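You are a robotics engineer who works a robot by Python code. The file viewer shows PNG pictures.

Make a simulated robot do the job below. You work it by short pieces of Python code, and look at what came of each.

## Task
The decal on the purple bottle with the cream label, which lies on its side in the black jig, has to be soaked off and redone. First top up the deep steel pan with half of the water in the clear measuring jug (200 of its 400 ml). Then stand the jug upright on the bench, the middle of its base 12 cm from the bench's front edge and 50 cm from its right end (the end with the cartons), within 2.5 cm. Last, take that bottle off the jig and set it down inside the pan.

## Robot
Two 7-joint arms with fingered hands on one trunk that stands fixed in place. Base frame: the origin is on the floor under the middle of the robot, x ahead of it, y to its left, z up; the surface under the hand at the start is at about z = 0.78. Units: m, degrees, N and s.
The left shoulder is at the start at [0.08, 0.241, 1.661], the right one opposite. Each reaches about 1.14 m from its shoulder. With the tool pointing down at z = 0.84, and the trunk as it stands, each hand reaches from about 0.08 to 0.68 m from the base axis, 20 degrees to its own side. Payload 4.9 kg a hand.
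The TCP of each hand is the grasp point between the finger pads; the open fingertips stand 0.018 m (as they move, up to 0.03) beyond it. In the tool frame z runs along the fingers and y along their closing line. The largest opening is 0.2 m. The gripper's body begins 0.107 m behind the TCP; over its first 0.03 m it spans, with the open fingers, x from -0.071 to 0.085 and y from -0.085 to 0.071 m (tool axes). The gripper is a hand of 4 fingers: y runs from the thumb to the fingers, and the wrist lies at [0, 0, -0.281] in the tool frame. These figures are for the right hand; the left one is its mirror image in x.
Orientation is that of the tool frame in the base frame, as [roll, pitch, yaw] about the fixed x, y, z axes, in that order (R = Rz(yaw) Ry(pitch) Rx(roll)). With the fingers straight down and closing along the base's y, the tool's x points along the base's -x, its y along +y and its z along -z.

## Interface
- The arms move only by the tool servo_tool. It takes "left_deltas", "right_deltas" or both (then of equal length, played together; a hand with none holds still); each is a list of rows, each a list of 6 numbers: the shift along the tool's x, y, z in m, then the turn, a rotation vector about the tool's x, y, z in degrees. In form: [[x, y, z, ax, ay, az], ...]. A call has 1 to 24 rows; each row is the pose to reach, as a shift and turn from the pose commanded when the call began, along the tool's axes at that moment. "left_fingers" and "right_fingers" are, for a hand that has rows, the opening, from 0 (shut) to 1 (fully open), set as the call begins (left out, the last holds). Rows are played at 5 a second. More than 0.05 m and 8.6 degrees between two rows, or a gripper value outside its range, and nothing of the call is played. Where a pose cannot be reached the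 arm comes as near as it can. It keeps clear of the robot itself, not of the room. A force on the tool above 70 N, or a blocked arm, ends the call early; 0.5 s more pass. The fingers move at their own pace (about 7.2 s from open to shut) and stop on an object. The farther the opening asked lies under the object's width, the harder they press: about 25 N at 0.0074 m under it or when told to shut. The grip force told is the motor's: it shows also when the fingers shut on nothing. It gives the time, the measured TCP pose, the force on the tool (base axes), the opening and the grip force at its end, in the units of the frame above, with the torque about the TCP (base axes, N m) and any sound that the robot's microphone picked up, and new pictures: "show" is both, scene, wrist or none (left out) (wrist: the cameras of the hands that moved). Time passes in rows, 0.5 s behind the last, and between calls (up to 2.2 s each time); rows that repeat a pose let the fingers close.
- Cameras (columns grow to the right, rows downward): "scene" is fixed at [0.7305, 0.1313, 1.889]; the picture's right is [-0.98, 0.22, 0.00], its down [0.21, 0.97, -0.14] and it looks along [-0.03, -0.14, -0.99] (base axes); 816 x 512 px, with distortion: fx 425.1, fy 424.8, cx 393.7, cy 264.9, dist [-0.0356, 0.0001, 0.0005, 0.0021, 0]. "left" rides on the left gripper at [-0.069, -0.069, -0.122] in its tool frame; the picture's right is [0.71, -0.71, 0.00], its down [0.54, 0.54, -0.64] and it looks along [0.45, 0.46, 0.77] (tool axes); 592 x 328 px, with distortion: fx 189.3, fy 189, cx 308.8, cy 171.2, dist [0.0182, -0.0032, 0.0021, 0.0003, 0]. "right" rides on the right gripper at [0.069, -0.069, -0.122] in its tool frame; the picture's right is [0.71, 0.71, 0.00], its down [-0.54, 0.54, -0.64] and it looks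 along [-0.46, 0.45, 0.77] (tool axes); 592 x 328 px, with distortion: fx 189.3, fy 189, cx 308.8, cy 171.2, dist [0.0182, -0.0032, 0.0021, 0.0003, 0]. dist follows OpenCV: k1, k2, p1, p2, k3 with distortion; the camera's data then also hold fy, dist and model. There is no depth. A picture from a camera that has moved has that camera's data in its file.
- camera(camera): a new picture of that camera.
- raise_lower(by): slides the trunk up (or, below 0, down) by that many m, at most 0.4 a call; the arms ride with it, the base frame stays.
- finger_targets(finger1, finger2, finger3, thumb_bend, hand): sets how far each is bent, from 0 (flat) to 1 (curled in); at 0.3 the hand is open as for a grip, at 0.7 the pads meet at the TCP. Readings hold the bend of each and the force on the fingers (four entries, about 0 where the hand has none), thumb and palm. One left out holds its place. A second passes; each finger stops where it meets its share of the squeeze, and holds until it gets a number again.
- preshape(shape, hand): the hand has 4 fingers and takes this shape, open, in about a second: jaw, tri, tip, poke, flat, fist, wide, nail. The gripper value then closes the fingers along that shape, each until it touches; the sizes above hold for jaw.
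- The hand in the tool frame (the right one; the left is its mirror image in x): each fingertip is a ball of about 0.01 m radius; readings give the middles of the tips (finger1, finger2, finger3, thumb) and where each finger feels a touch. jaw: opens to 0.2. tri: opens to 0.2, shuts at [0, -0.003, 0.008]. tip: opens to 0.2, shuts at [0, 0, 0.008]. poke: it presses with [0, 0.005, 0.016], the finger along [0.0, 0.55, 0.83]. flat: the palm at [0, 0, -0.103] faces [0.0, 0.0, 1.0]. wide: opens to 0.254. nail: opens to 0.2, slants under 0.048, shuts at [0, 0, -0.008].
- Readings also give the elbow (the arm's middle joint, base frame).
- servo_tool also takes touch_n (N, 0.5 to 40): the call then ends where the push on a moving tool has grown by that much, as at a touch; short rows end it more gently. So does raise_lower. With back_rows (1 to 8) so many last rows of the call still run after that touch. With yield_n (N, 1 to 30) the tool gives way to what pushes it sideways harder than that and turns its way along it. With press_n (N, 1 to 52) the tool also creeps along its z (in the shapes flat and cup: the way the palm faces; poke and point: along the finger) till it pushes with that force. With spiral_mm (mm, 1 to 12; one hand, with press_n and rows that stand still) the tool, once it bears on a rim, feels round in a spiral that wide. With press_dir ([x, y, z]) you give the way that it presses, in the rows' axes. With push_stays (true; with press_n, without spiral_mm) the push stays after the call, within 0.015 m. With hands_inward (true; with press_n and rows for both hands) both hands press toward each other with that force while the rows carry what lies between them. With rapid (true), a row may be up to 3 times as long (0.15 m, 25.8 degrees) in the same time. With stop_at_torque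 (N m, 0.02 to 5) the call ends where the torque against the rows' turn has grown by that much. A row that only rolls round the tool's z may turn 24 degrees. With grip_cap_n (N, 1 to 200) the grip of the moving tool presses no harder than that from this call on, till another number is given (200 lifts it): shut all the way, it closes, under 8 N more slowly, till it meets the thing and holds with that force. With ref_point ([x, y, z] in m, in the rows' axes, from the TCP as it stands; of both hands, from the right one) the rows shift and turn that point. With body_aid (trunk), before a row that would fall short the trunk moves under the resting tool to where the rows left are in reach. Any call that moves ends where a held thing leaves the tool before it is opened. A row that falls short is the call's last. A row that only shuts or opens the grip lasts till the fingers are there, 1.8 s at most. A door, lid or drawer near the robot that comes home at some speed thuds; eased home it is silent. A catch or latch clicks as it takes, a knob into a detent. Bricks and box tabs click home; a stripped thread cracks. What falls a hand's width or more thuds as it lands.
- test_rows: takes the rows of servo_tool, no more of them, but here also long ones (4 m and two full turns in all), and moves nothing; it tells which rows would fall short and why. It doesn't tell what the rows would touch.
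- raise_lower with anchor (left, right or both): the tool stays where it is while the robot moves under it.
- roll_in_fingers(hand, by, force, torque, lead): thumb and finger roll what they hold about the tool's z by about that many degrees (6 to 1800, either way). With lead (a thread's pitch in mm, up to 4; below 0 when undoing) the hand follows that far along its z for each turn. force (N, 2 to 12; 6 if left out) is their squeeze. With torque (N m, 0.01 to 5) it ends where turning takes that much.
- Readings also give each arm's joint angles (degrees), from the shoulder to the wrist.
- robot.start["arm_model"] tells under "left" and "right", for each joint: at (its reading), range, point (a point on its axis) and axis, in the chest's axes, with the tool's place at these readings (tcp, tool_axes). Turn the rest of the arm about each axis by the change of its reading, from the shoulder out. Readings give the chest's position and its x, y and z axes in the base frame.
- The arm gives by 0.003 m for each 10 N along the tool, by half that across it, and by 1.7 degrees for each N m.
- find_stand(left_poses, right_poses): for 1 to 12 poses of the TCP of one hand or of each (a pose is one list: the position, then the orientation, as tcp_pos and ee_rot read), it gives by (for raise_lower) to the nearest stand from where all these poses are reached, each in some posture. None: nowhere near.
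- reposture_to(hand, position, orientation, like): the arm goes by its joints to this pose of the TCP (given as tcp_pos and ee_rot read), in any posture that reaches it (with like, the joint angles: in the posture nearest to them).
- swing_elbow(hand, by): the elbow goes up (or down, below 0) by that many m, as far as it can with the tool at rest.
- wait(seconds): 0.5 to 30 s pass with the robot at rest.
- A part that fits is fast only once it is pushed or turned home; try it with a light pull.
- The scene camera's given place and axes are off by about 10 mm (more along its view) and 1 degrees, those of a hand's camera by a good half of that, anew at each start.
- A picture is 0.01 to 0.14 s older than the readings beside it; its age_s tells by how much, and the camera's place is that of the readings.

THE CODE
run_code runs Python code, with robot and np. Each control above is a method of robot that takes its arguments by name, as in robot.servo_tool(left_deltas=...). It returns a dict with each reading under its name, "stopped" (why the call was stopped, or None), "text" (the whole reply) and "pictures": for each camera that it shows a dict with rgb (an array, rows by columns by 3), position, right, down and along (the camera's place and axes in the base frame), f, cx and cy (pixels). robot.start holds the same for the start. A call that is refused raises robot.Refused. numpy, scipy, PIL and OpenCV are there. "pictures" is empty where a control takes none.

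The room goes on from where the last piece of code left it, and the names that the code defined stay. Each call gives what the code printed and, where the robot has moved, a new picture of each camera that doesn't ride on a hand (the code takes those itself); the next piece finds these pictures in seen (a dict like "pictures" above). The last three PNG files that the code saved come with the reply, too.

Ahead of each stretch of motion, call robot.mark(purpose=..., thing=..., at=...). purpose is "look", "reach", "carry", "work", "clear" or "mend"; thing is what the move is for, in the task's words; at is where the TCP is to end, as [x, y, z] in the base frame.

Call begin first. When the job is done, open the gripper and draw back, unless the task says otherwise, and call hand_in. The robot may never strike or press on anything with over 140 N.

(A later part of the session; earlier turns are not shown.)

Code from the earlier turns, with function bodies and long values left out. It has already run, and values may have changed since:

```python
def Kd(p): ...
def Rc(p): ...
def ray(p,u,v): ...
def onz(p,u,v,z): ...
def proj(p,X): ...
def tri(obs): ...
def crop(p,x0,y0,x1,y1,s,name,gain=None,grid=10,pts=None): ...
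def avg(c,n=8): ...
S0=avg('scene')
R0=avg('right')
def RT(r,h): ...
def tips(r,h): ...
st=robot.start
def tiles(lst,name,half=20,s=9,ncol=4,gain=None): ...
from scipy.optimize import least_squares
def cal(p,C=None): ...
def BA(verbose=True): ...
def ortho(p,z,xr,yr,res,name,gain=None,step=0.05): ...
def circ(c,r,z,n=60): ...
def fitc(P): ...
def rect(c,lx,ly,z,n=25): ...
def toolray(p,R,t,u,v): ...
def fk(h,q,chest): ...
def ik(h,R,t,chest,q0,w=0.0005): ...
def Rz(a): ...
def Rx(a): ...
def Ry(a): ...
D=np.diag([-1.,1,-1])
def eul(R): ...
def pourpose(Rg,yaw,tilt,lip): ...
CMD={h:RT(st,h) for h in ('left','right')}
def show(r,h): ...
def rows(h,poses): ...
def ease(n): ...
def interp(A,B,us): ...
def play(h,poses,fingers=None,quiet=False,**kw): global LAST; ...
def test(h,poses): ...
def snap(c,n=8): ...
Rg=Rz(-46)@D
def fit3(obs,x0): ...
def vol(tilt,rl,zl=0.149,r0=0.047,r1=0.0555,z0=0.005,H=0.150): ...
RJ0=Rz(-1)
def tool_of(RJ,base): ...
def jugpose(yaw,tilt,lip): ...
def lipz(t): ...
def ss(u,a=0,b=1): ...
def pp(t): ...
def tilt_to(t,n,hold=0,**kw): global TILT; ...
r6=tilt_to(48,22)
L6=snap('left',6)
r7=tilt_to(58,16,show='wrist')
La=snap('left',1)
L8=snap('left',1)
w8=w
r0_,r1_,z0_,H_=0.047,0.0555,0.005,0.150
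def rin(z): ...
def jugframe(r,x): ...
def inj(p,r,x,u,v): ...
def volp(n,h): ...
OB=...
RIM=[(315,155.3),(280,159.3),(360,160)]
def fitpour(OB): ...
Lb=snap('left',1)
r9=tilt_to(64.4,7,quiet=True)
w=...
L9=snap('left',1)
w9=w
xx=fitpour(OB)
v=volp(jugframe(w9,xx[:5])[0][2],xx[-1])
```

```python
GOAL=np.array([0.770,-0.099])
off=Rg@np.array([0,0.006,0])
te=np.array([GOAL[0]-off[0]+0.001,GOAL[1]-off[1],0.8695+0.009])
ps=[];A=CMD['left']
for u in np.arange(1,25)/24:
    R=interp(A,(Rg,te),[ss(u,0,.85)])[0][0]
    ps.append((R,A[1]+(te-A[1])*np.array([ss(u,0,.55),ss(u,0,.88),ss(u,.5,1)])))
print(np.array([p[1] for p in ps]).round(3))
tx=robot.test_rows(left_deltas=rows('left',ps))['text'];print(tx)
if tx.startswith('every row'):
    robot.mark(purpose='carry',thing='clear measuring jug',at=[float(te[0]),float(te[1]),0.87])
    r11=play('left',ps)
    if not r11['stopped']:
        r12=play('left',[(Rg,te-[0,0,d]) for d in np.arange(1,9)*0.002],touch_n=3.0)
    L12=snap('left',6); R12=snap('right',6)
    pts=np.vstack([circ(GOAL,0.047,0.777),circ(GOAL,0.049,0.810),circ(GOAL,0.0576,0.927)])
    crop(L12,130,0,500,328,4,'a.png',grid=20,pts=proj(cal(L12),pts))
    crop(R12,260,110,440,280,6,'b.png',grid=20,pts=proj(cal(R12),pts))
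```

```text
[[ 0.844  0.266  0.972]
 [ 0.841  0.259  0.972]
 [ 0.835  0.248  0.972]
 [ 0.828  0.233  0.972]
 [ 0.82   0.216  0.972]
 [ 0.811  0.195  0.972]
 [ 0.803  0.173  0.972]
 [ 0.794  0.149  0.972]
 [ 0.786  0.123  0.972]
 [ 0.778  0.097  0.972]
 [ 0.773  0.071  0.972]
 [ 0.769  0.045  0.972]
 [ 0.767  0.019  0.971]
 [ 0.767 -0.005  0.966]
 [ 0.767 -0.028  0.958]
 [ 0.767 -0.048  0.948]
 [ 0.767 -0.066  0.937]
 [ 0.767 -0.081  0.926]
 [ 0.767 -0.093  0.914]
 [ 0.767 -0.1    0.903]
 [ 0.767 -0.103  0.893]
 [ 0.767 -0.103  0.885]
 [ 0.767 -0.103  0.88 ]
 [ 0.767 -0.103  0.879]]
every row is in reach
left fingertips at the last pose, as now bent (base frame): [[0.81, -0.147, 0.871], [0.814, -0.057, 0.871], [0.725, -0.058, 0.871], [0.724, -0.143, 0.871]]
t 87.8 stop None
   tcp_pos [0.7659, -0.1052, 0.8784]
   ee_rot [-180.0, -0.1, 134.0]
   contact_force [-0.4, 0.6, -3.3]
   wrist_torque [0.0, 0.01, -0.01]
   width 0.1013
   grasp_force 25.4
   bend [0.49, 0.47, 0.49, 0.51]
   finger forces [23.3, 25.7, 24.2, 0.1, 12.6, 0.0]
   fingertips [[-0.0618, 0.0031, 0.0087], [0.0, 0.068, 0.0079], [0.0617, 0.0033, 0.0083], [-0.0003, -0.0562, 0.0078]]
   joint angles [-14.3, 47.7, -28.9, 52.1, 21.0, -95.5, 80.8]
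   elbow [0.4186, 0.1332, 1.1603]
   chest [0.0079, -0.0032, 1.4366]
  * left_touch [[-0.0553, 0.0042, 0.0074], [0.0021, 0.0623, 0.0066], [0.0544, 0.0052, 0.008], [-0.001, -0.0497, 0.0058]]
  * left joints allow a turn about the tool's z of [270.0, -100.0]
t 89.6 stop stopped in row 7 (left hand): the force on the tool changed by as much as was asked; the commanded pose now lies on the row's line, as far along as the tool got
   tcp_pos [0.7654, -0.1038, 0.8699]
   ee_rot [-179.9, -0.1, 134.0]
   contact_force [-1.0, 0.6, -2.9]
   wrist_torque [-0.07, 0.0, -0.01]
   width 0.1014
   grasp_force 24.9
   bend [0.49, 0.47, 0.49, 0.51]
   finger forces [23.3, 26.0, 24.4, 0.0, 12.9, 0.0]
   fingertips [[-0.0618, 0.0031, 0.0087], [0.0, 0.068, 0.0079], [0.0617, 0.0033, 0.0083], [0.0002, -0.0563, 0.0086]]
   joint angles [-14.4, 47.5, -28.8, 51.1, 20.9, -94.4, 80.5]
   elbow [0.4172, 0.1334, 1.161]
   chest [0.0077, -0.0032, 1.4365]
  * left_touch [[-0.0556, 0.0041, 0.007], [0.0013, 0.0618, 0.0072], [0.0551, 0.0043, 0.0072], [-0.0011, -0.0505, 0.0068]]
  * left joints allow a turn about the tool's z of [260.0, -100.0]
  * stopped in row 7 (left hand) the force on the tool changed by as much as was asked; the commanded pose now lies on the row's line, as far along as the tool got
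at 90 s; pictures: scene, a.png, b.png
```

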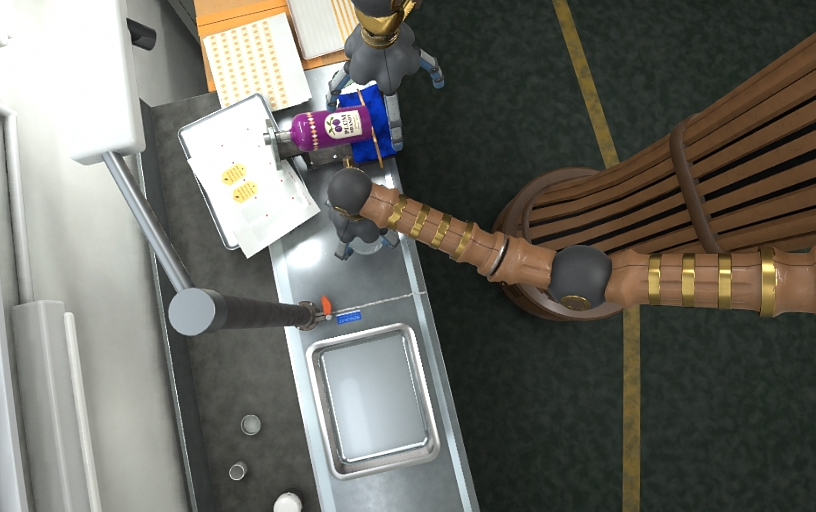

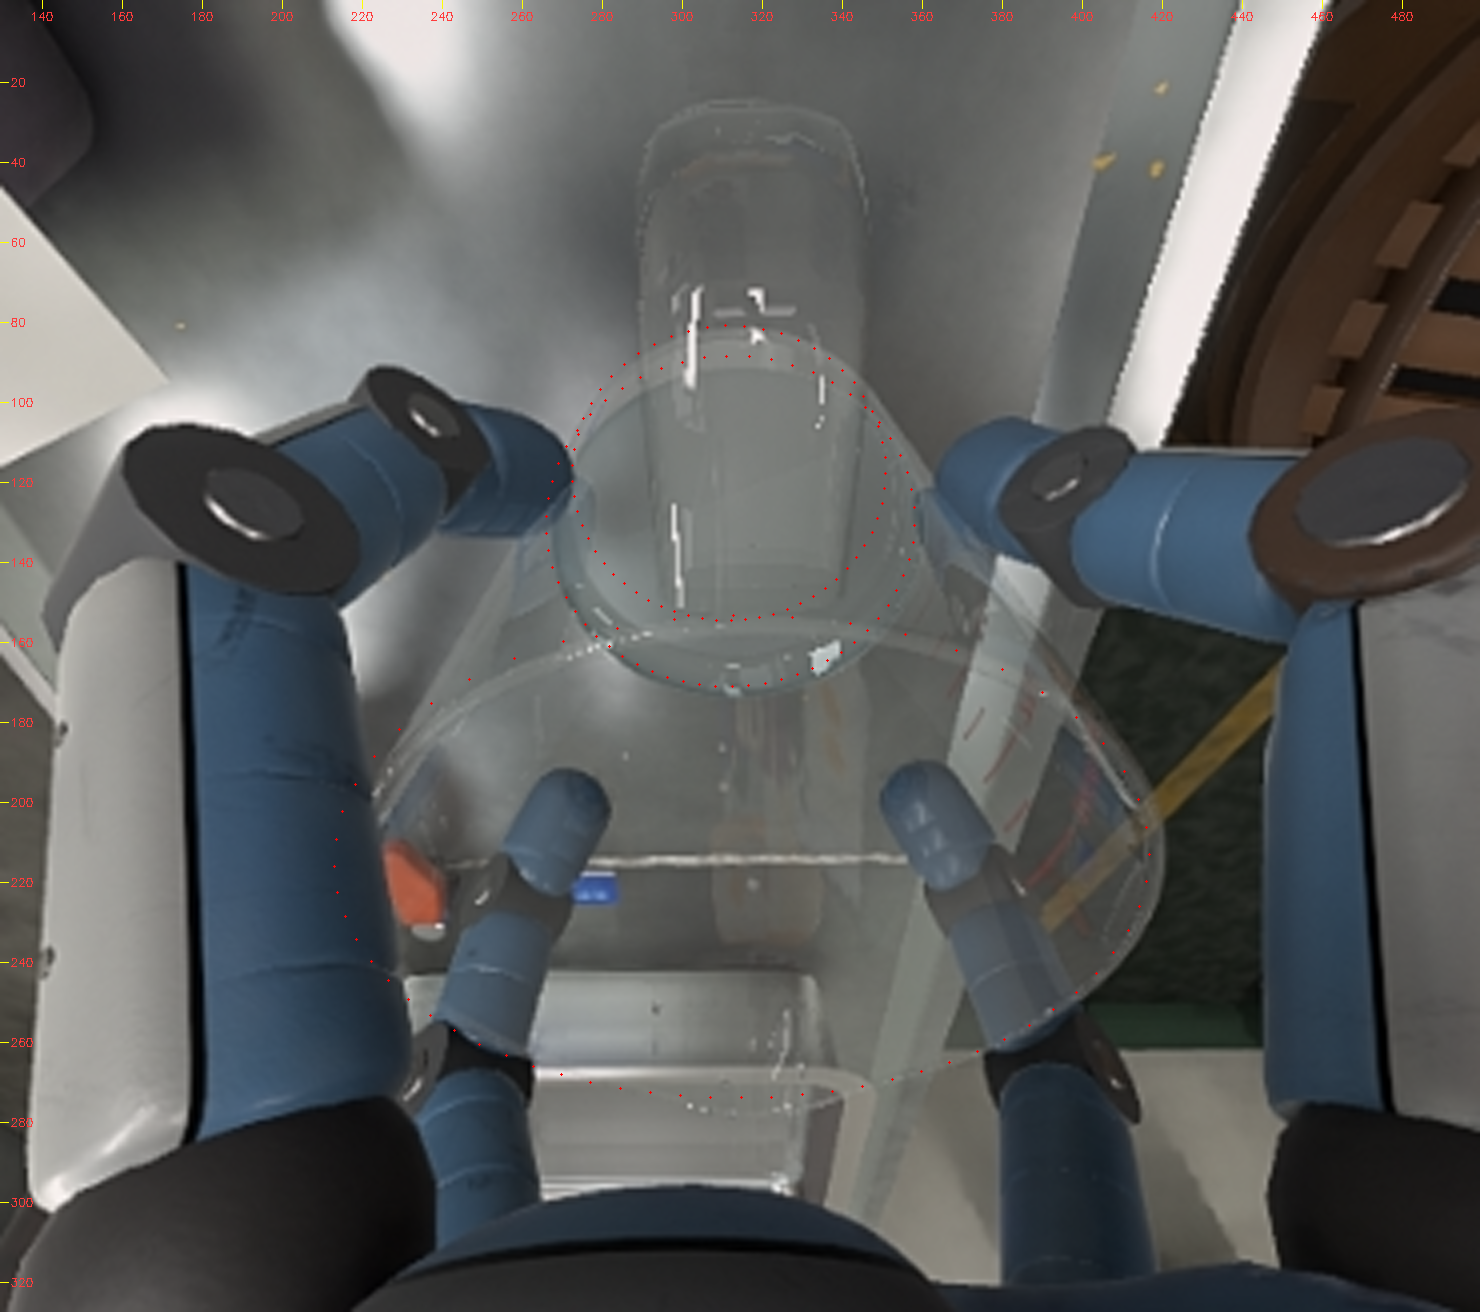

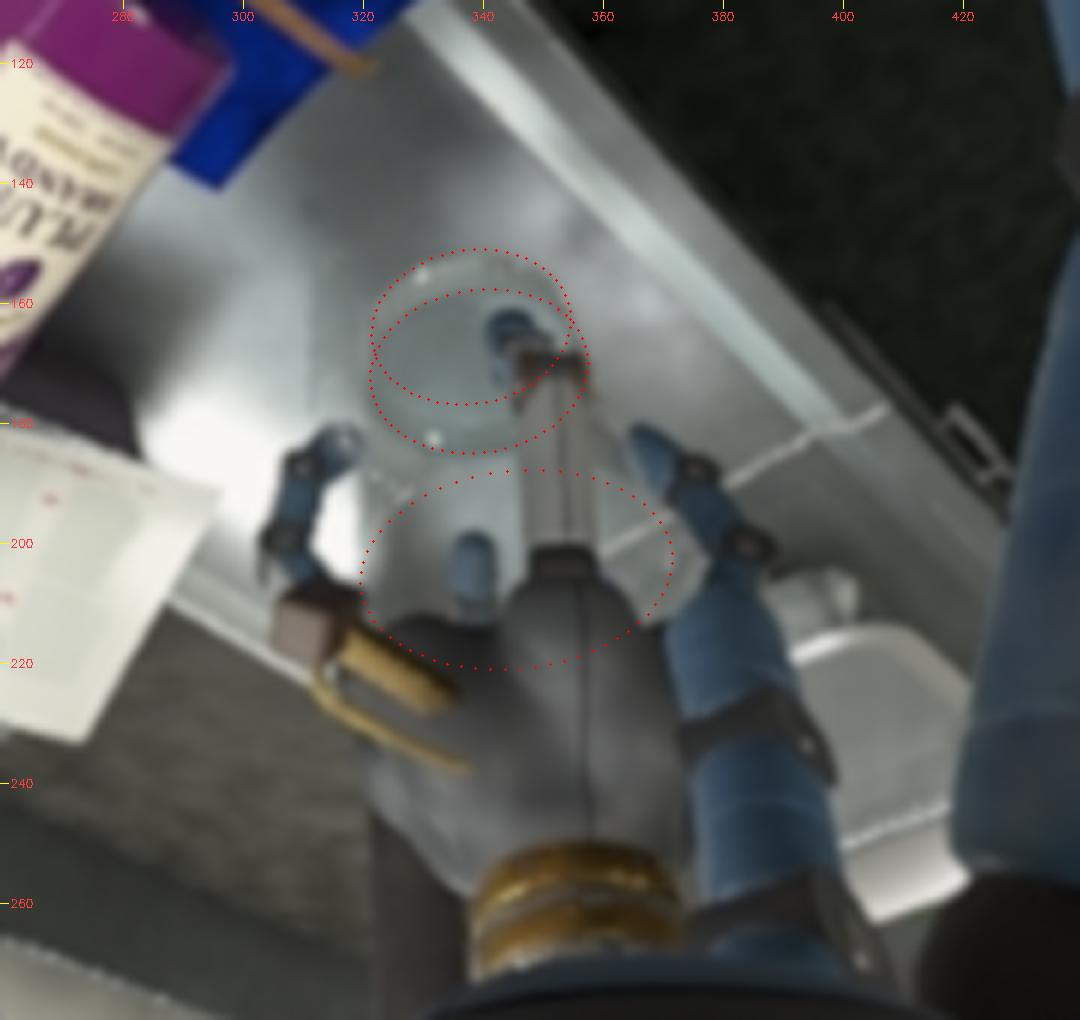

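```python
CMD['left']=(Rg,np.array([te[0],te[1],0.870]))
robot.mark(purpose='clear',thing='clear measuring jug',at=[0.47,0.70,0.93])
A=CMD['left']; P1=(Rg,A[1]-[0,0,0.001])
r13=play('left',[P1]*2,fingers=0.74)
L13=snap('left',6)
crop(L13,100,0,520,328,3,'a.png',grid=20,pts=proj(cal(L13),pts))
A=CMD['left']
up=np.array([0.769,-0.100,0.975]); park=(Rz(55)@Rg,np.array([0.47,0.70,0.93]))
def bez(P,u):
    P=[np.array(p,float) for p in P]
    while len(P)>1: P=[a*(1-u)+b*u for a,b in zip(P,P[1:])]
    return P[0]
psA=[(Rg,A[1]+(up-A[1])*np.array([ss(u,0,.5),ss(u,0,.5),ss(u)])) for u in np.arange(1,9)/8]
def resample(fn,n,acc=0.18):
    us=np.linspace(0,1,400); P=np.array([fn(u) for u in us]); s_=np.r_[0,np.cumsum(np.linalg.norm(np.diff(P,axis=0),axis=1))]
    t=np.linspace(0,1,1001); v=np.minimum(1,np.minimum(t,1-t)/acc); d=np.cumsum(v); d/=d[-1]
    return np.interp(np.interp(np.arange(1,n+1)/n,t,d)*s_[-1],s_,us)
fn=lambda u: bez([up,[0.76,0.1,0.99],[0.66,0.5,0.96],park[1]],u)
psB=[(Rz(55*u)@Rg,fn(u)) for u in resample(fn,24)]
print(np.linalg.norm(np.diff([p[1] for p in psB],axis=0),axis=1).max())
test('left',[psA[-1]]+psB[1::2])
```

```text
t 90.7 stop None
   tcp_pos [0.7654, -0.1043, 0.8696]
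   ee_rot [-180.0, -0.1, 134.0]
   contact_force [0.0, -0.1, 0.5]
   wrist_torque [-0.02, -0.01, 0.03]
   width 0.136
   grasp_force 0.1
   bend [0.43, 0.41, 0.43, 0.44]
   finger forces [0.0, 0.0, 0.0, 0.0, 0.0, 0.0]
   fingertips [[-0.0768, 0.0013, 0.0076], [-0.0005, 0.0835, 0.008], [0.0775, 0.0012, 0.0077], [-0.0006, -0.0766, 0.0076]]
   joint angles [-14.5, 47.6, -28.8, 50.9, 20.8, -94.3, 80.5]
   elbow [0.419, 0.1312, 1.16]
   chest [0.0076, -0.0032, 1.4366]
  * left joints allow a turn about the tool's z of [260.0, -100.0]
0.04421103006820631
every row is in reach
left fingertips at the last pose, as now bent (base frame): [[0.55, 0.713, 0.921], [0.457, 0.786, 0.921], [0.389, 0.687, 0.921], [0.483, 0.62, 0.921]]
at 91 s; pictures: scene, a.png
```

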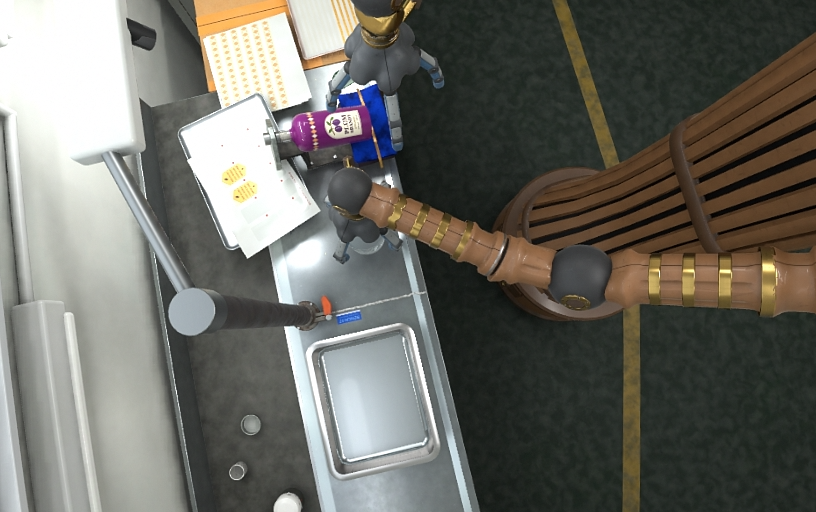

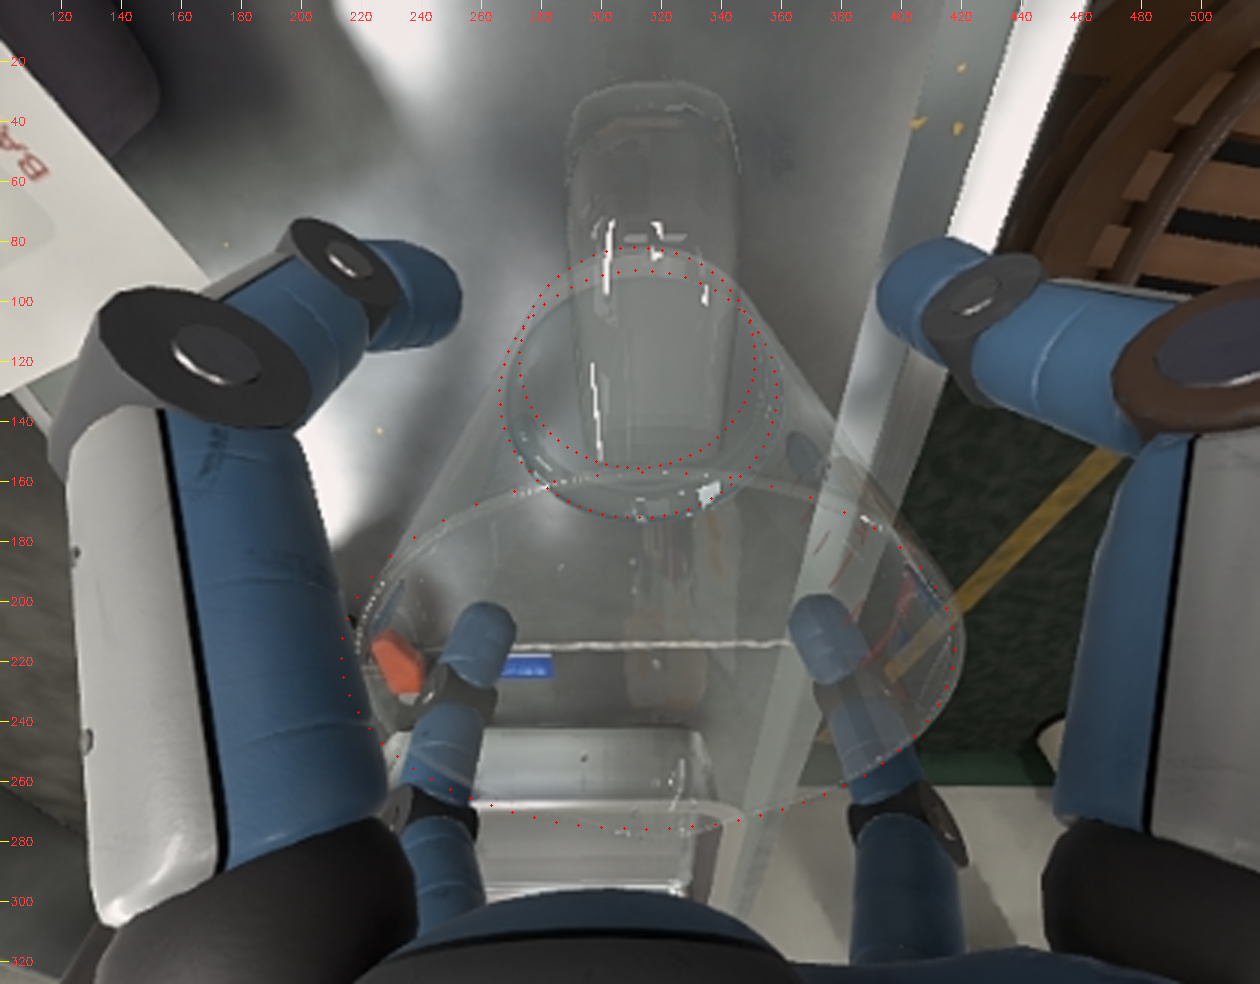

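```python
r14=play('left',psA,quiet=True,show='wrist'); print(r14['stopped'],r14['left_tcp_pos'],r14['left_width'])
L14=r14['pictures']['left'];L14['cam']='left'
if not r14['stopped']:
    r15=play('left',psB)
S15=snap('scene',16);R15=snap('right',16)
crop(S15,320,170,420,280,9,'a.png',gain=1,pts=proj(cal(S15),pts))
crop(L14,200,0,440,240,5,'b.png',grid=20,pts=proj(cal(L14),pts))
crop(S15,250,100,330,180,14,'c.png',gain=0.5,grid=5)
```

```text
None [0.7674, -0.0995, 0.9743] 0.1482
t 98.9 stop None
   tcp_pos [0.4697, 0.6992, 0.9283]
   ee_rot [-179.9, 0.3, -171.3]
   contact_force [0.4, -1.0, 0.0]
   wrist_torque [0.01, 0.04, 0.03]
   width 0.1482
   grasp_force 0.1
   bend [0.41, 0.4, 0.4, 0.4]
   finger forces [0.0, 0.1, 0.0, 0.0, 0.0, 0.0]
   fingertips [[-0.0829, 0.0014, 0.008], [0.0, 0.0837, 0.0074], [0.0845, 0.0003, 0.0081], [0.0002, -0.0849, 0.0084]]
   joint angles [99.3, 53.9, -83.8, 95.9, 54.3, -98.0, 90.6]
   elbow [0.0616, 0.6067, 1.1737]
   chest [0.0043, 0.001, 1.4345]
  * left joints allow a turn about the tool's z of [270.0, -100.0]
at 99 s; pictures: scene, a.png, b.png, c.png
```

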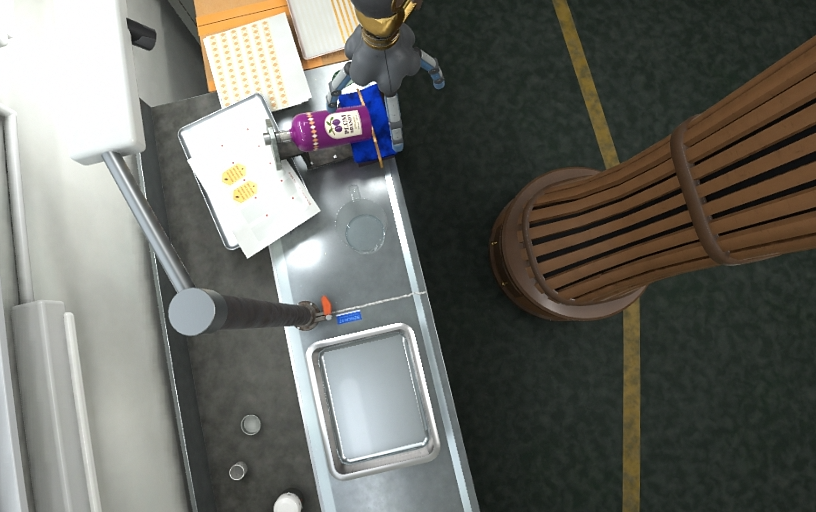

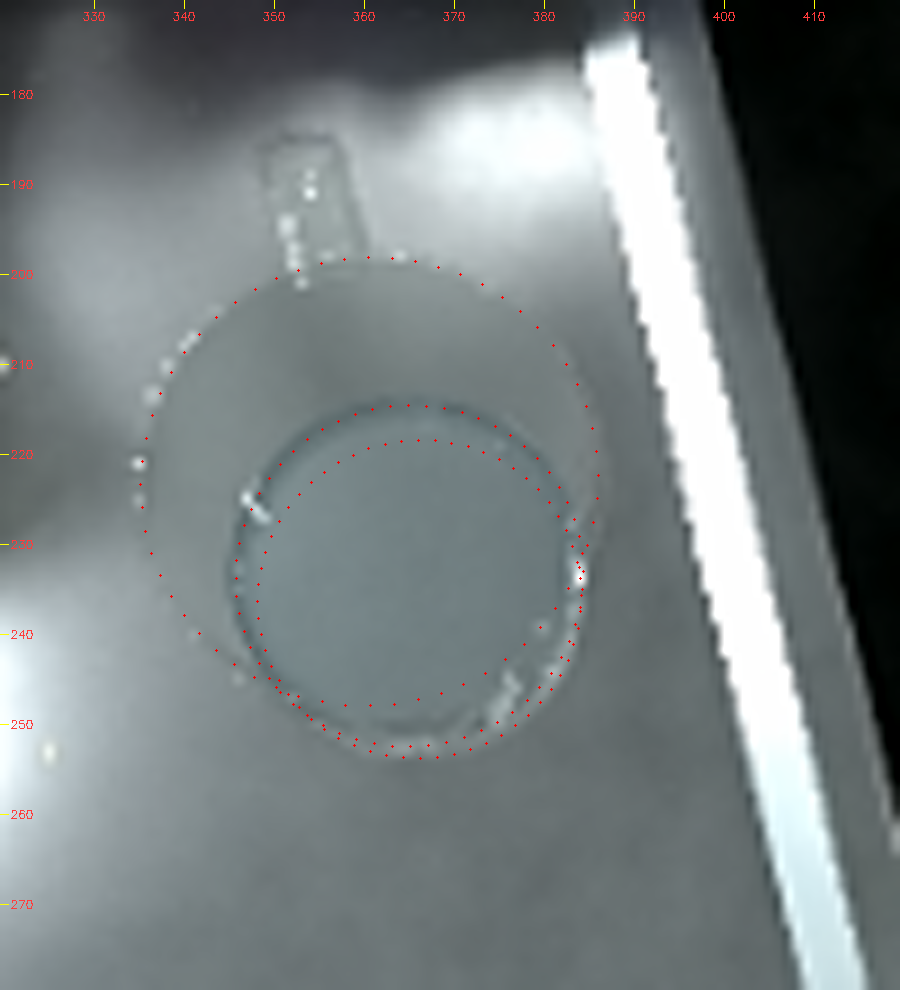

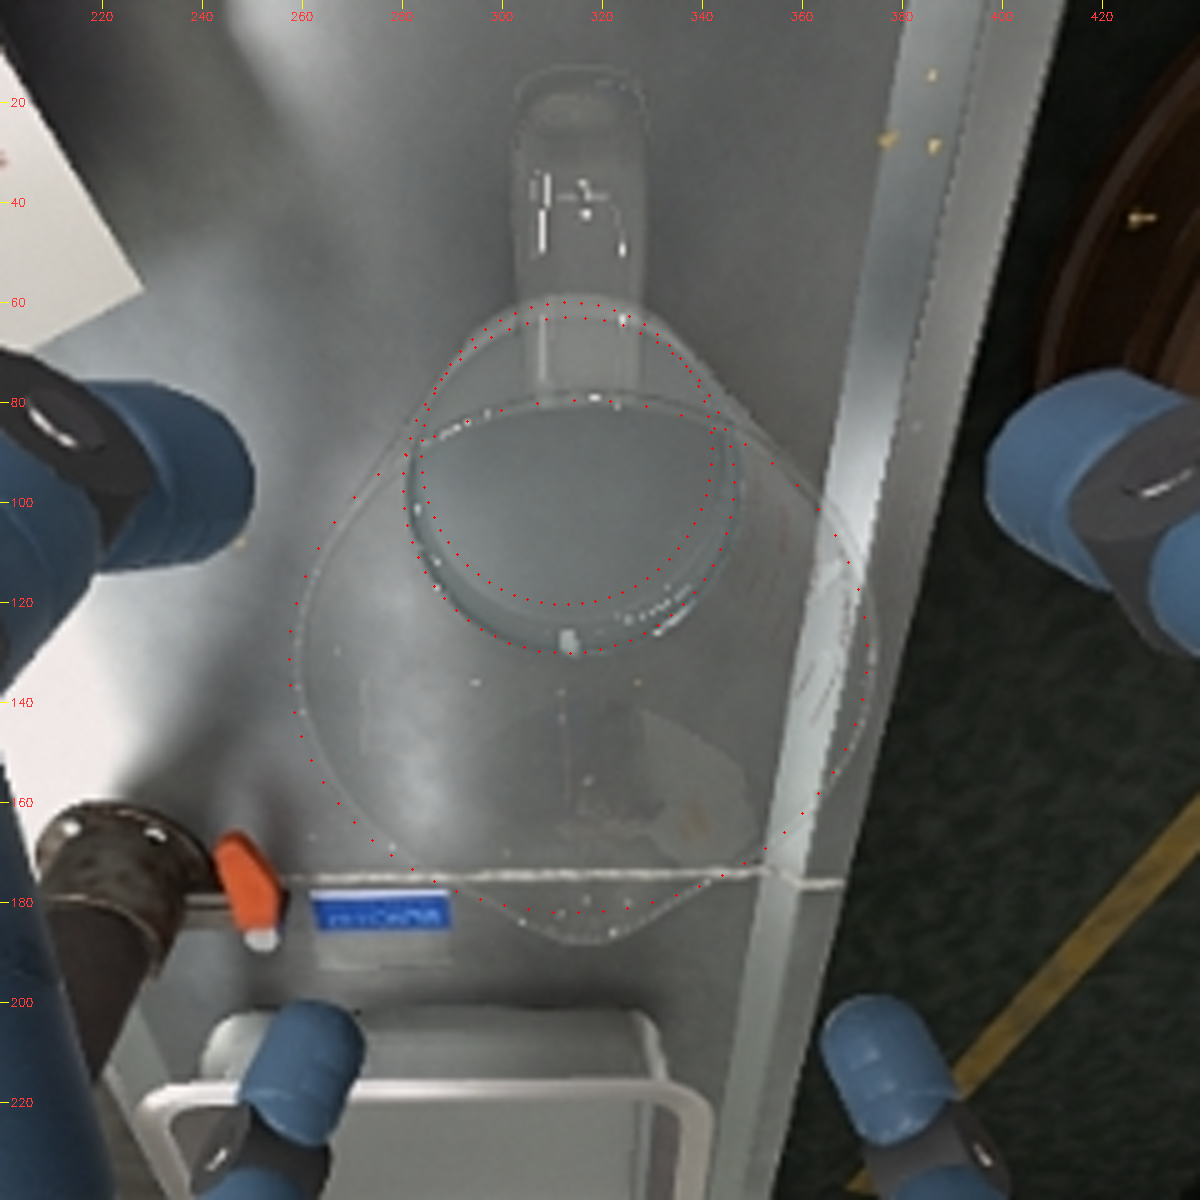

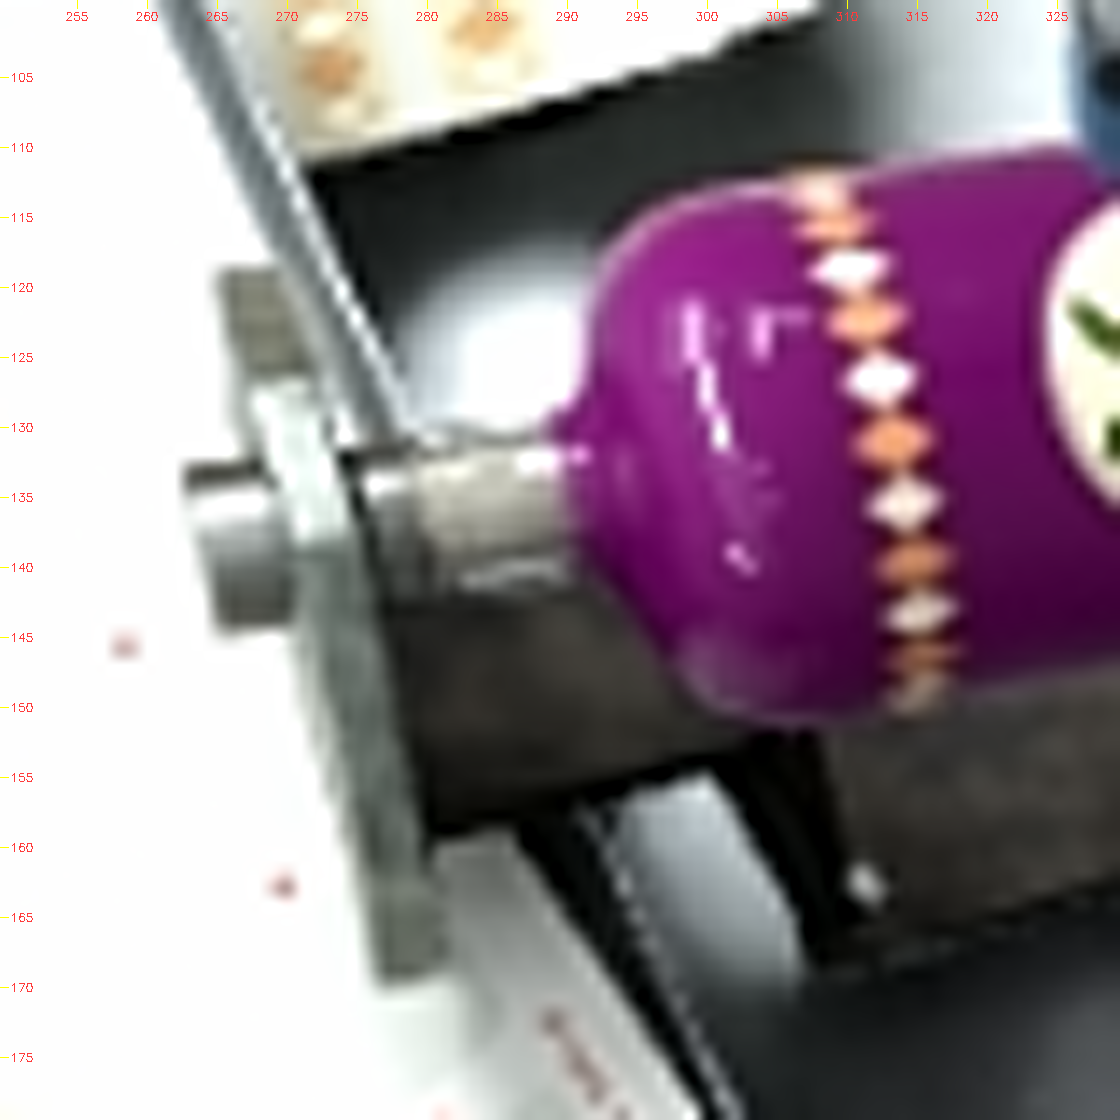

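```python
dR=[(211,156.5),(213,160.5),(216.3,164.8),(220.7,169),(225.5,172.8),(230.8,176),(236.2,178.3),(241.5,180),(246.3,180.5)]
dS=[(308,113),(309,115.5),(310.3,118.7),(311.3,122.3),(312.4,126.5),(313.3,131),(314.2,135.4),(314.8,139.5),(315.2,143.2),(315.4,146.3),(315,148.7)]
s=cal(S0);rr=cal(R0)
for o in (-2,0,2):
    print(o)
    for i in (2,4,6,8):
        X,e=tri([(s,*dS[i+o]),(rr,*dR[i])]); print(X.round(4),e)
# silhouette fit: axis point at x=0.78, slopes, radius, taper
silS=[(308,112),(320,110.3),(340,107.8),(362,105.2),(315,150),(325,148),(350,143),(368,139.5)]
silR=[(257,88),(243,106.5),(226,129),(212,148),(297,122),(288,134),(270,157),(255,176)]
def fitb(obs,pts3=[]):
    def f(x):
        c=np.array([.78,x[0],x[1]]);a=np.array([1,x[2],x[3]]);a/=np.linalg.norm(a);o=[]
        for p,uv in obs:
            for u,v in uv:
                d=ray(p,u,v);n=np.cross(a,d);n/=np.linalg.norm(n); t=np.linalg.lstsq(np.c_[a,-d],p['position']-c,rcond=None)[0]
                o.append((abs(n@(p['position']-c))-x[4]-x[5]*t[0])*1000)
        for X in pts3:
            t=(X-c)@a; o.append((np.linalg.norm(X-c-a*t)-x[4]-x[5]*t)*500)
        return o
    so=least_squares(f,[-.34,.91,0,0,.045,0],x_scale=.01); print(so.x.round(4),so.fun.round(1)); return so.x
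bx=fitb([(s,silS),(rr,silR)])
crop(R15,150,60,330,240,7,'a.png',gain=0.5)
crop((L9['rgb']/255)**0.5*255,330,0,592,120,6,'b.png',grid=20)
crop((L13['rgb']/255)**0.6*255,0,0,592,328,2,'c.png',grid=40)
```

```text
-2
[ 0.8302 -0.3652  0.9649] [array([0.4, 0.4]), array([-0.8,  0.1])]
[ 0.8273 -0.3471  0.9721] [array([0.2, 0.2]), array([-0.4,  0.1])]
[ 0.8264 -0.3282  0.9713] [array([0.2, 0.2]), array([-0.3,  0.1])]
[ 0.8274 -0.3107  0.9627] [array([0.2, 0.2]), array([-0.4,  0.1])]
0
[ 0.8321 -0.3604  0.9572] [array([-1.6, -1.6]), array([ 3.2, -0.5])]
[ 0.8318 -0.3404  0.9606] [array([-2.2, -2.1]), array([ 4.2, -0.8])]
[ 0.8328 -0.3201  0.9576] [array([-2.4, -2.1]), array([ 4.2, -0.9])]
[ 0.8342 -0.3032  0.9497] [array([-1.9, -1.5]), array([ 3. , -0.7])]
2
[ 0.8365 -0.3539  0.9457] [array([-3.9, -4. ]), array([ 7.9, -1.1])]
[ 0.8381 -0.3326  0.9471] [array([-4.8, -4.6]), array([ 8.8, -1.4])]
[ 0.8395 -0.3129  0.945 ] [array([-4.5, -4. ]), array([ 7.6, -1.5])]
[ 0.8406 -0.2979  0.9397] [array([-3.1, -2.5]), array([ 4.7, -1.1])]
[-0.3423  0.9164  0.046   0.229   0.0421  0.0265] [-0.7 -0.2 -0.1 -0.2 -0.3 -0.3 -0.2 -0.  -0.1  0.2  0.6  0.4 -0.2  0.3
  0.4  0.3]
at 99 s; pictures: a.png, b.png, c.png
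```

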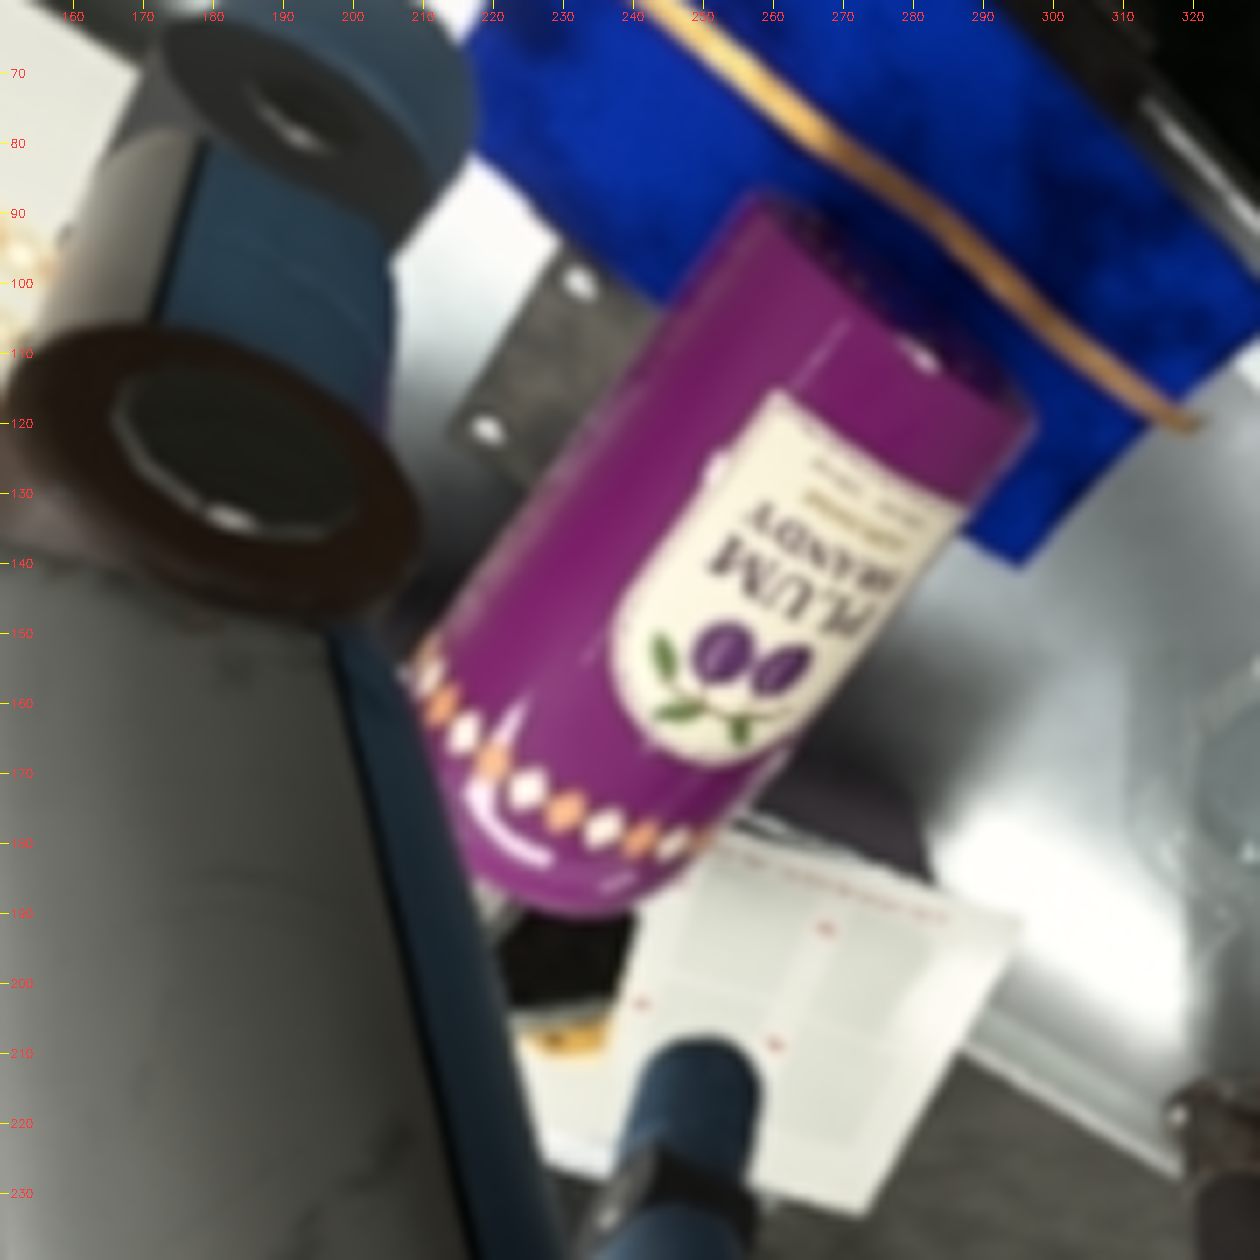

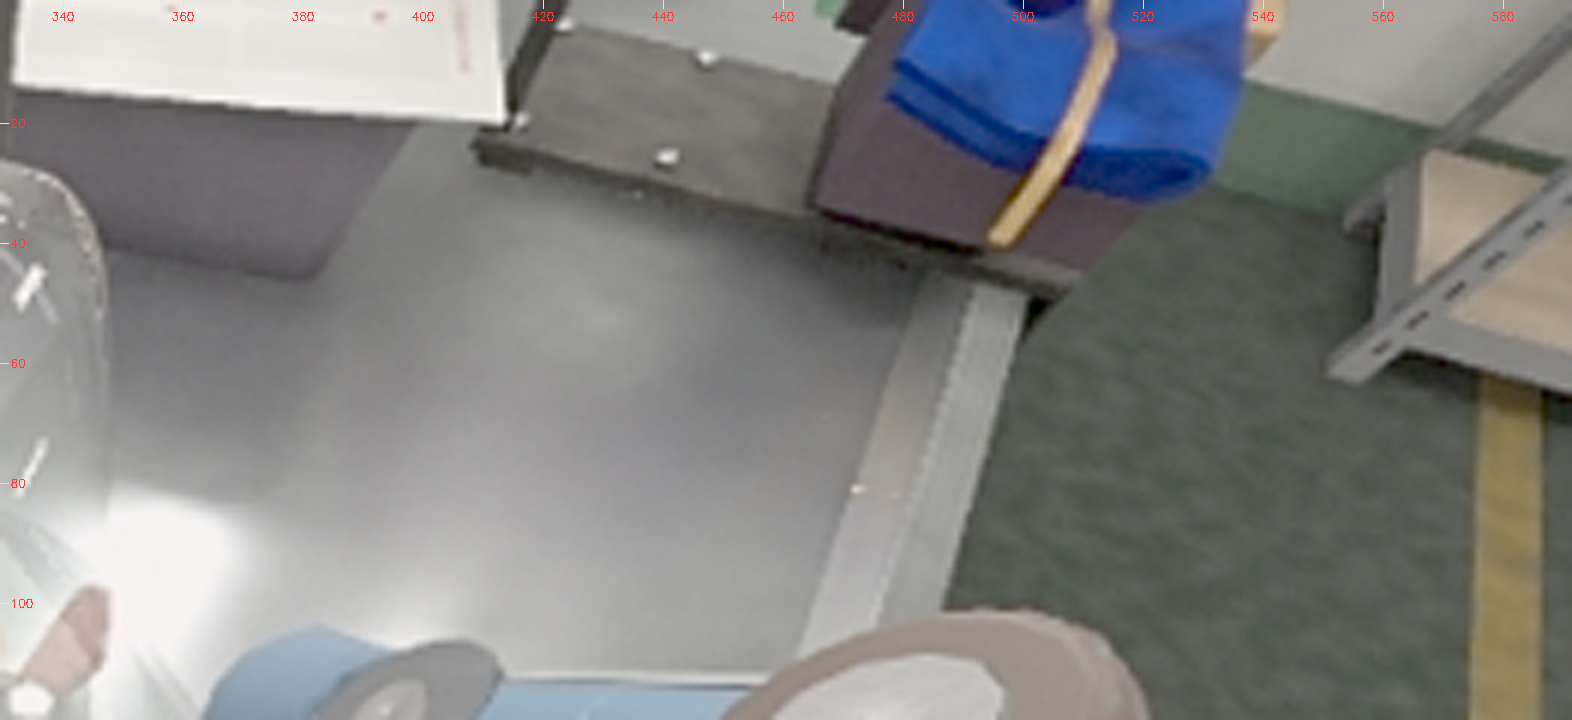

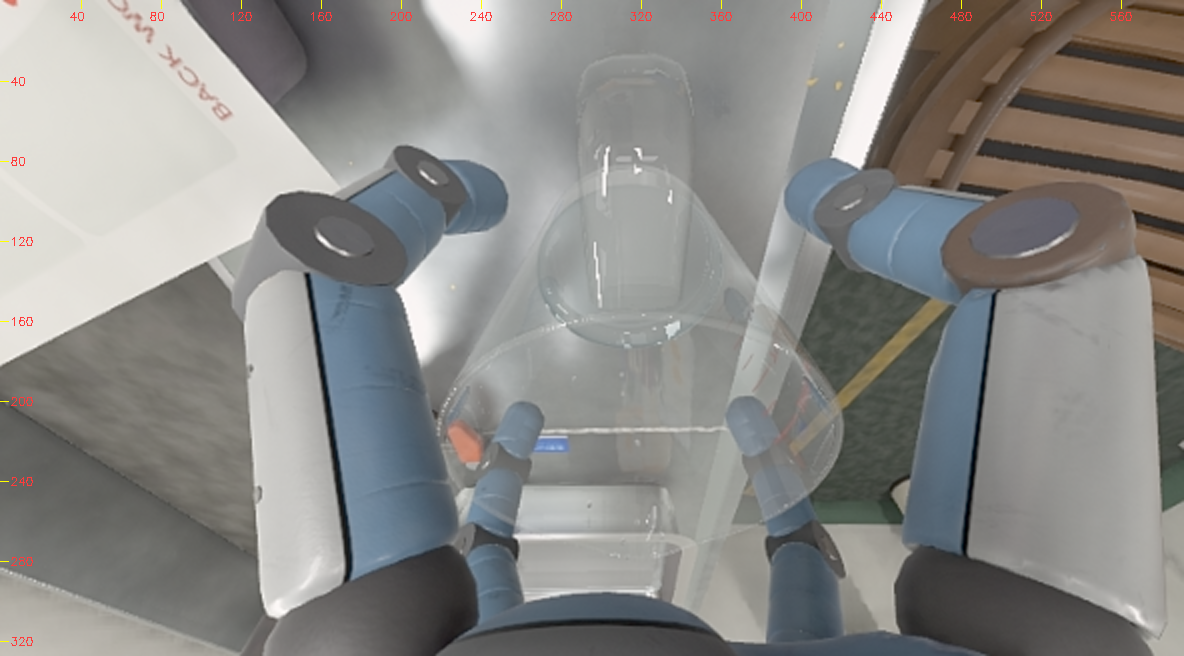

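```python
RB=Rz(2.6)@Ry(-12.9); BC=np.array([0.78,-0.3423,0.9164])
Rb=RB@Rz(-45)@D
pre=BC+RB@[0,0,0.10]
CMD['right']=(RT(st,'right')[0],np.array([0.6605,-0.3109,1.075]))
ps=interp(CMD['right'],(Rb,pre),ease(11))
test('right',ps)
robot.mark(purpose='reach',thing='purple bottle with the cream label',at=[float(x) for x in BC])
r16=play('right',ps,fingers=0.92)
R16=snap('right',16);S16=snap('scene',8)
crop(R16,130,0,500,328,4,'a.png',grid=20)
crop(R16,270,140,360,230,12,'b.png',gain=0.5)
```

```text
every row is in reach
right fingertips at the last pose, as now bent (base frame): [[0.68, -0.27, 0.99], [0.83, -0.263, 1.025], [0.837, -0.417, 1.025], [0.686, -0.425, 0.99]]
t 102.0 stop None
   tcp_pos [0.7551, -0.3446, 1.0149]
   ee_rot [171.0, 9.3, 136.9]
   contact_force [0.2, 0.0, -0.3]
   wrist_torque [0.02, -0.02, -0.03]
   width 0.1849
   grasp_force 0.2
   bend [0.33, 0.33, 0.33, 0.33]
   finger forces [0.0, 0.0, 0.0, 0.1, 0.1, 0.0]
   fingertips [[0.1022, 0.0003, 0.0094], [-0.0004, 0.1018, 0.009], [-0.1026, -0.0005, 0.0091], [-0.0004, -0.1019, 0.0089]]
   joint angles [56.0, 58.4, -77.3, 96.6, 52.3, -93.0, -15.7]
   elbow [0.3297, -0.5389, 1.2105]
   chest [0.0047, 0.0014, 1.4352]
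  * right joints allow a turn about the tool's z of [280.0, -170.0]
at 102 s; pictures: scene, a.png, b.png
```

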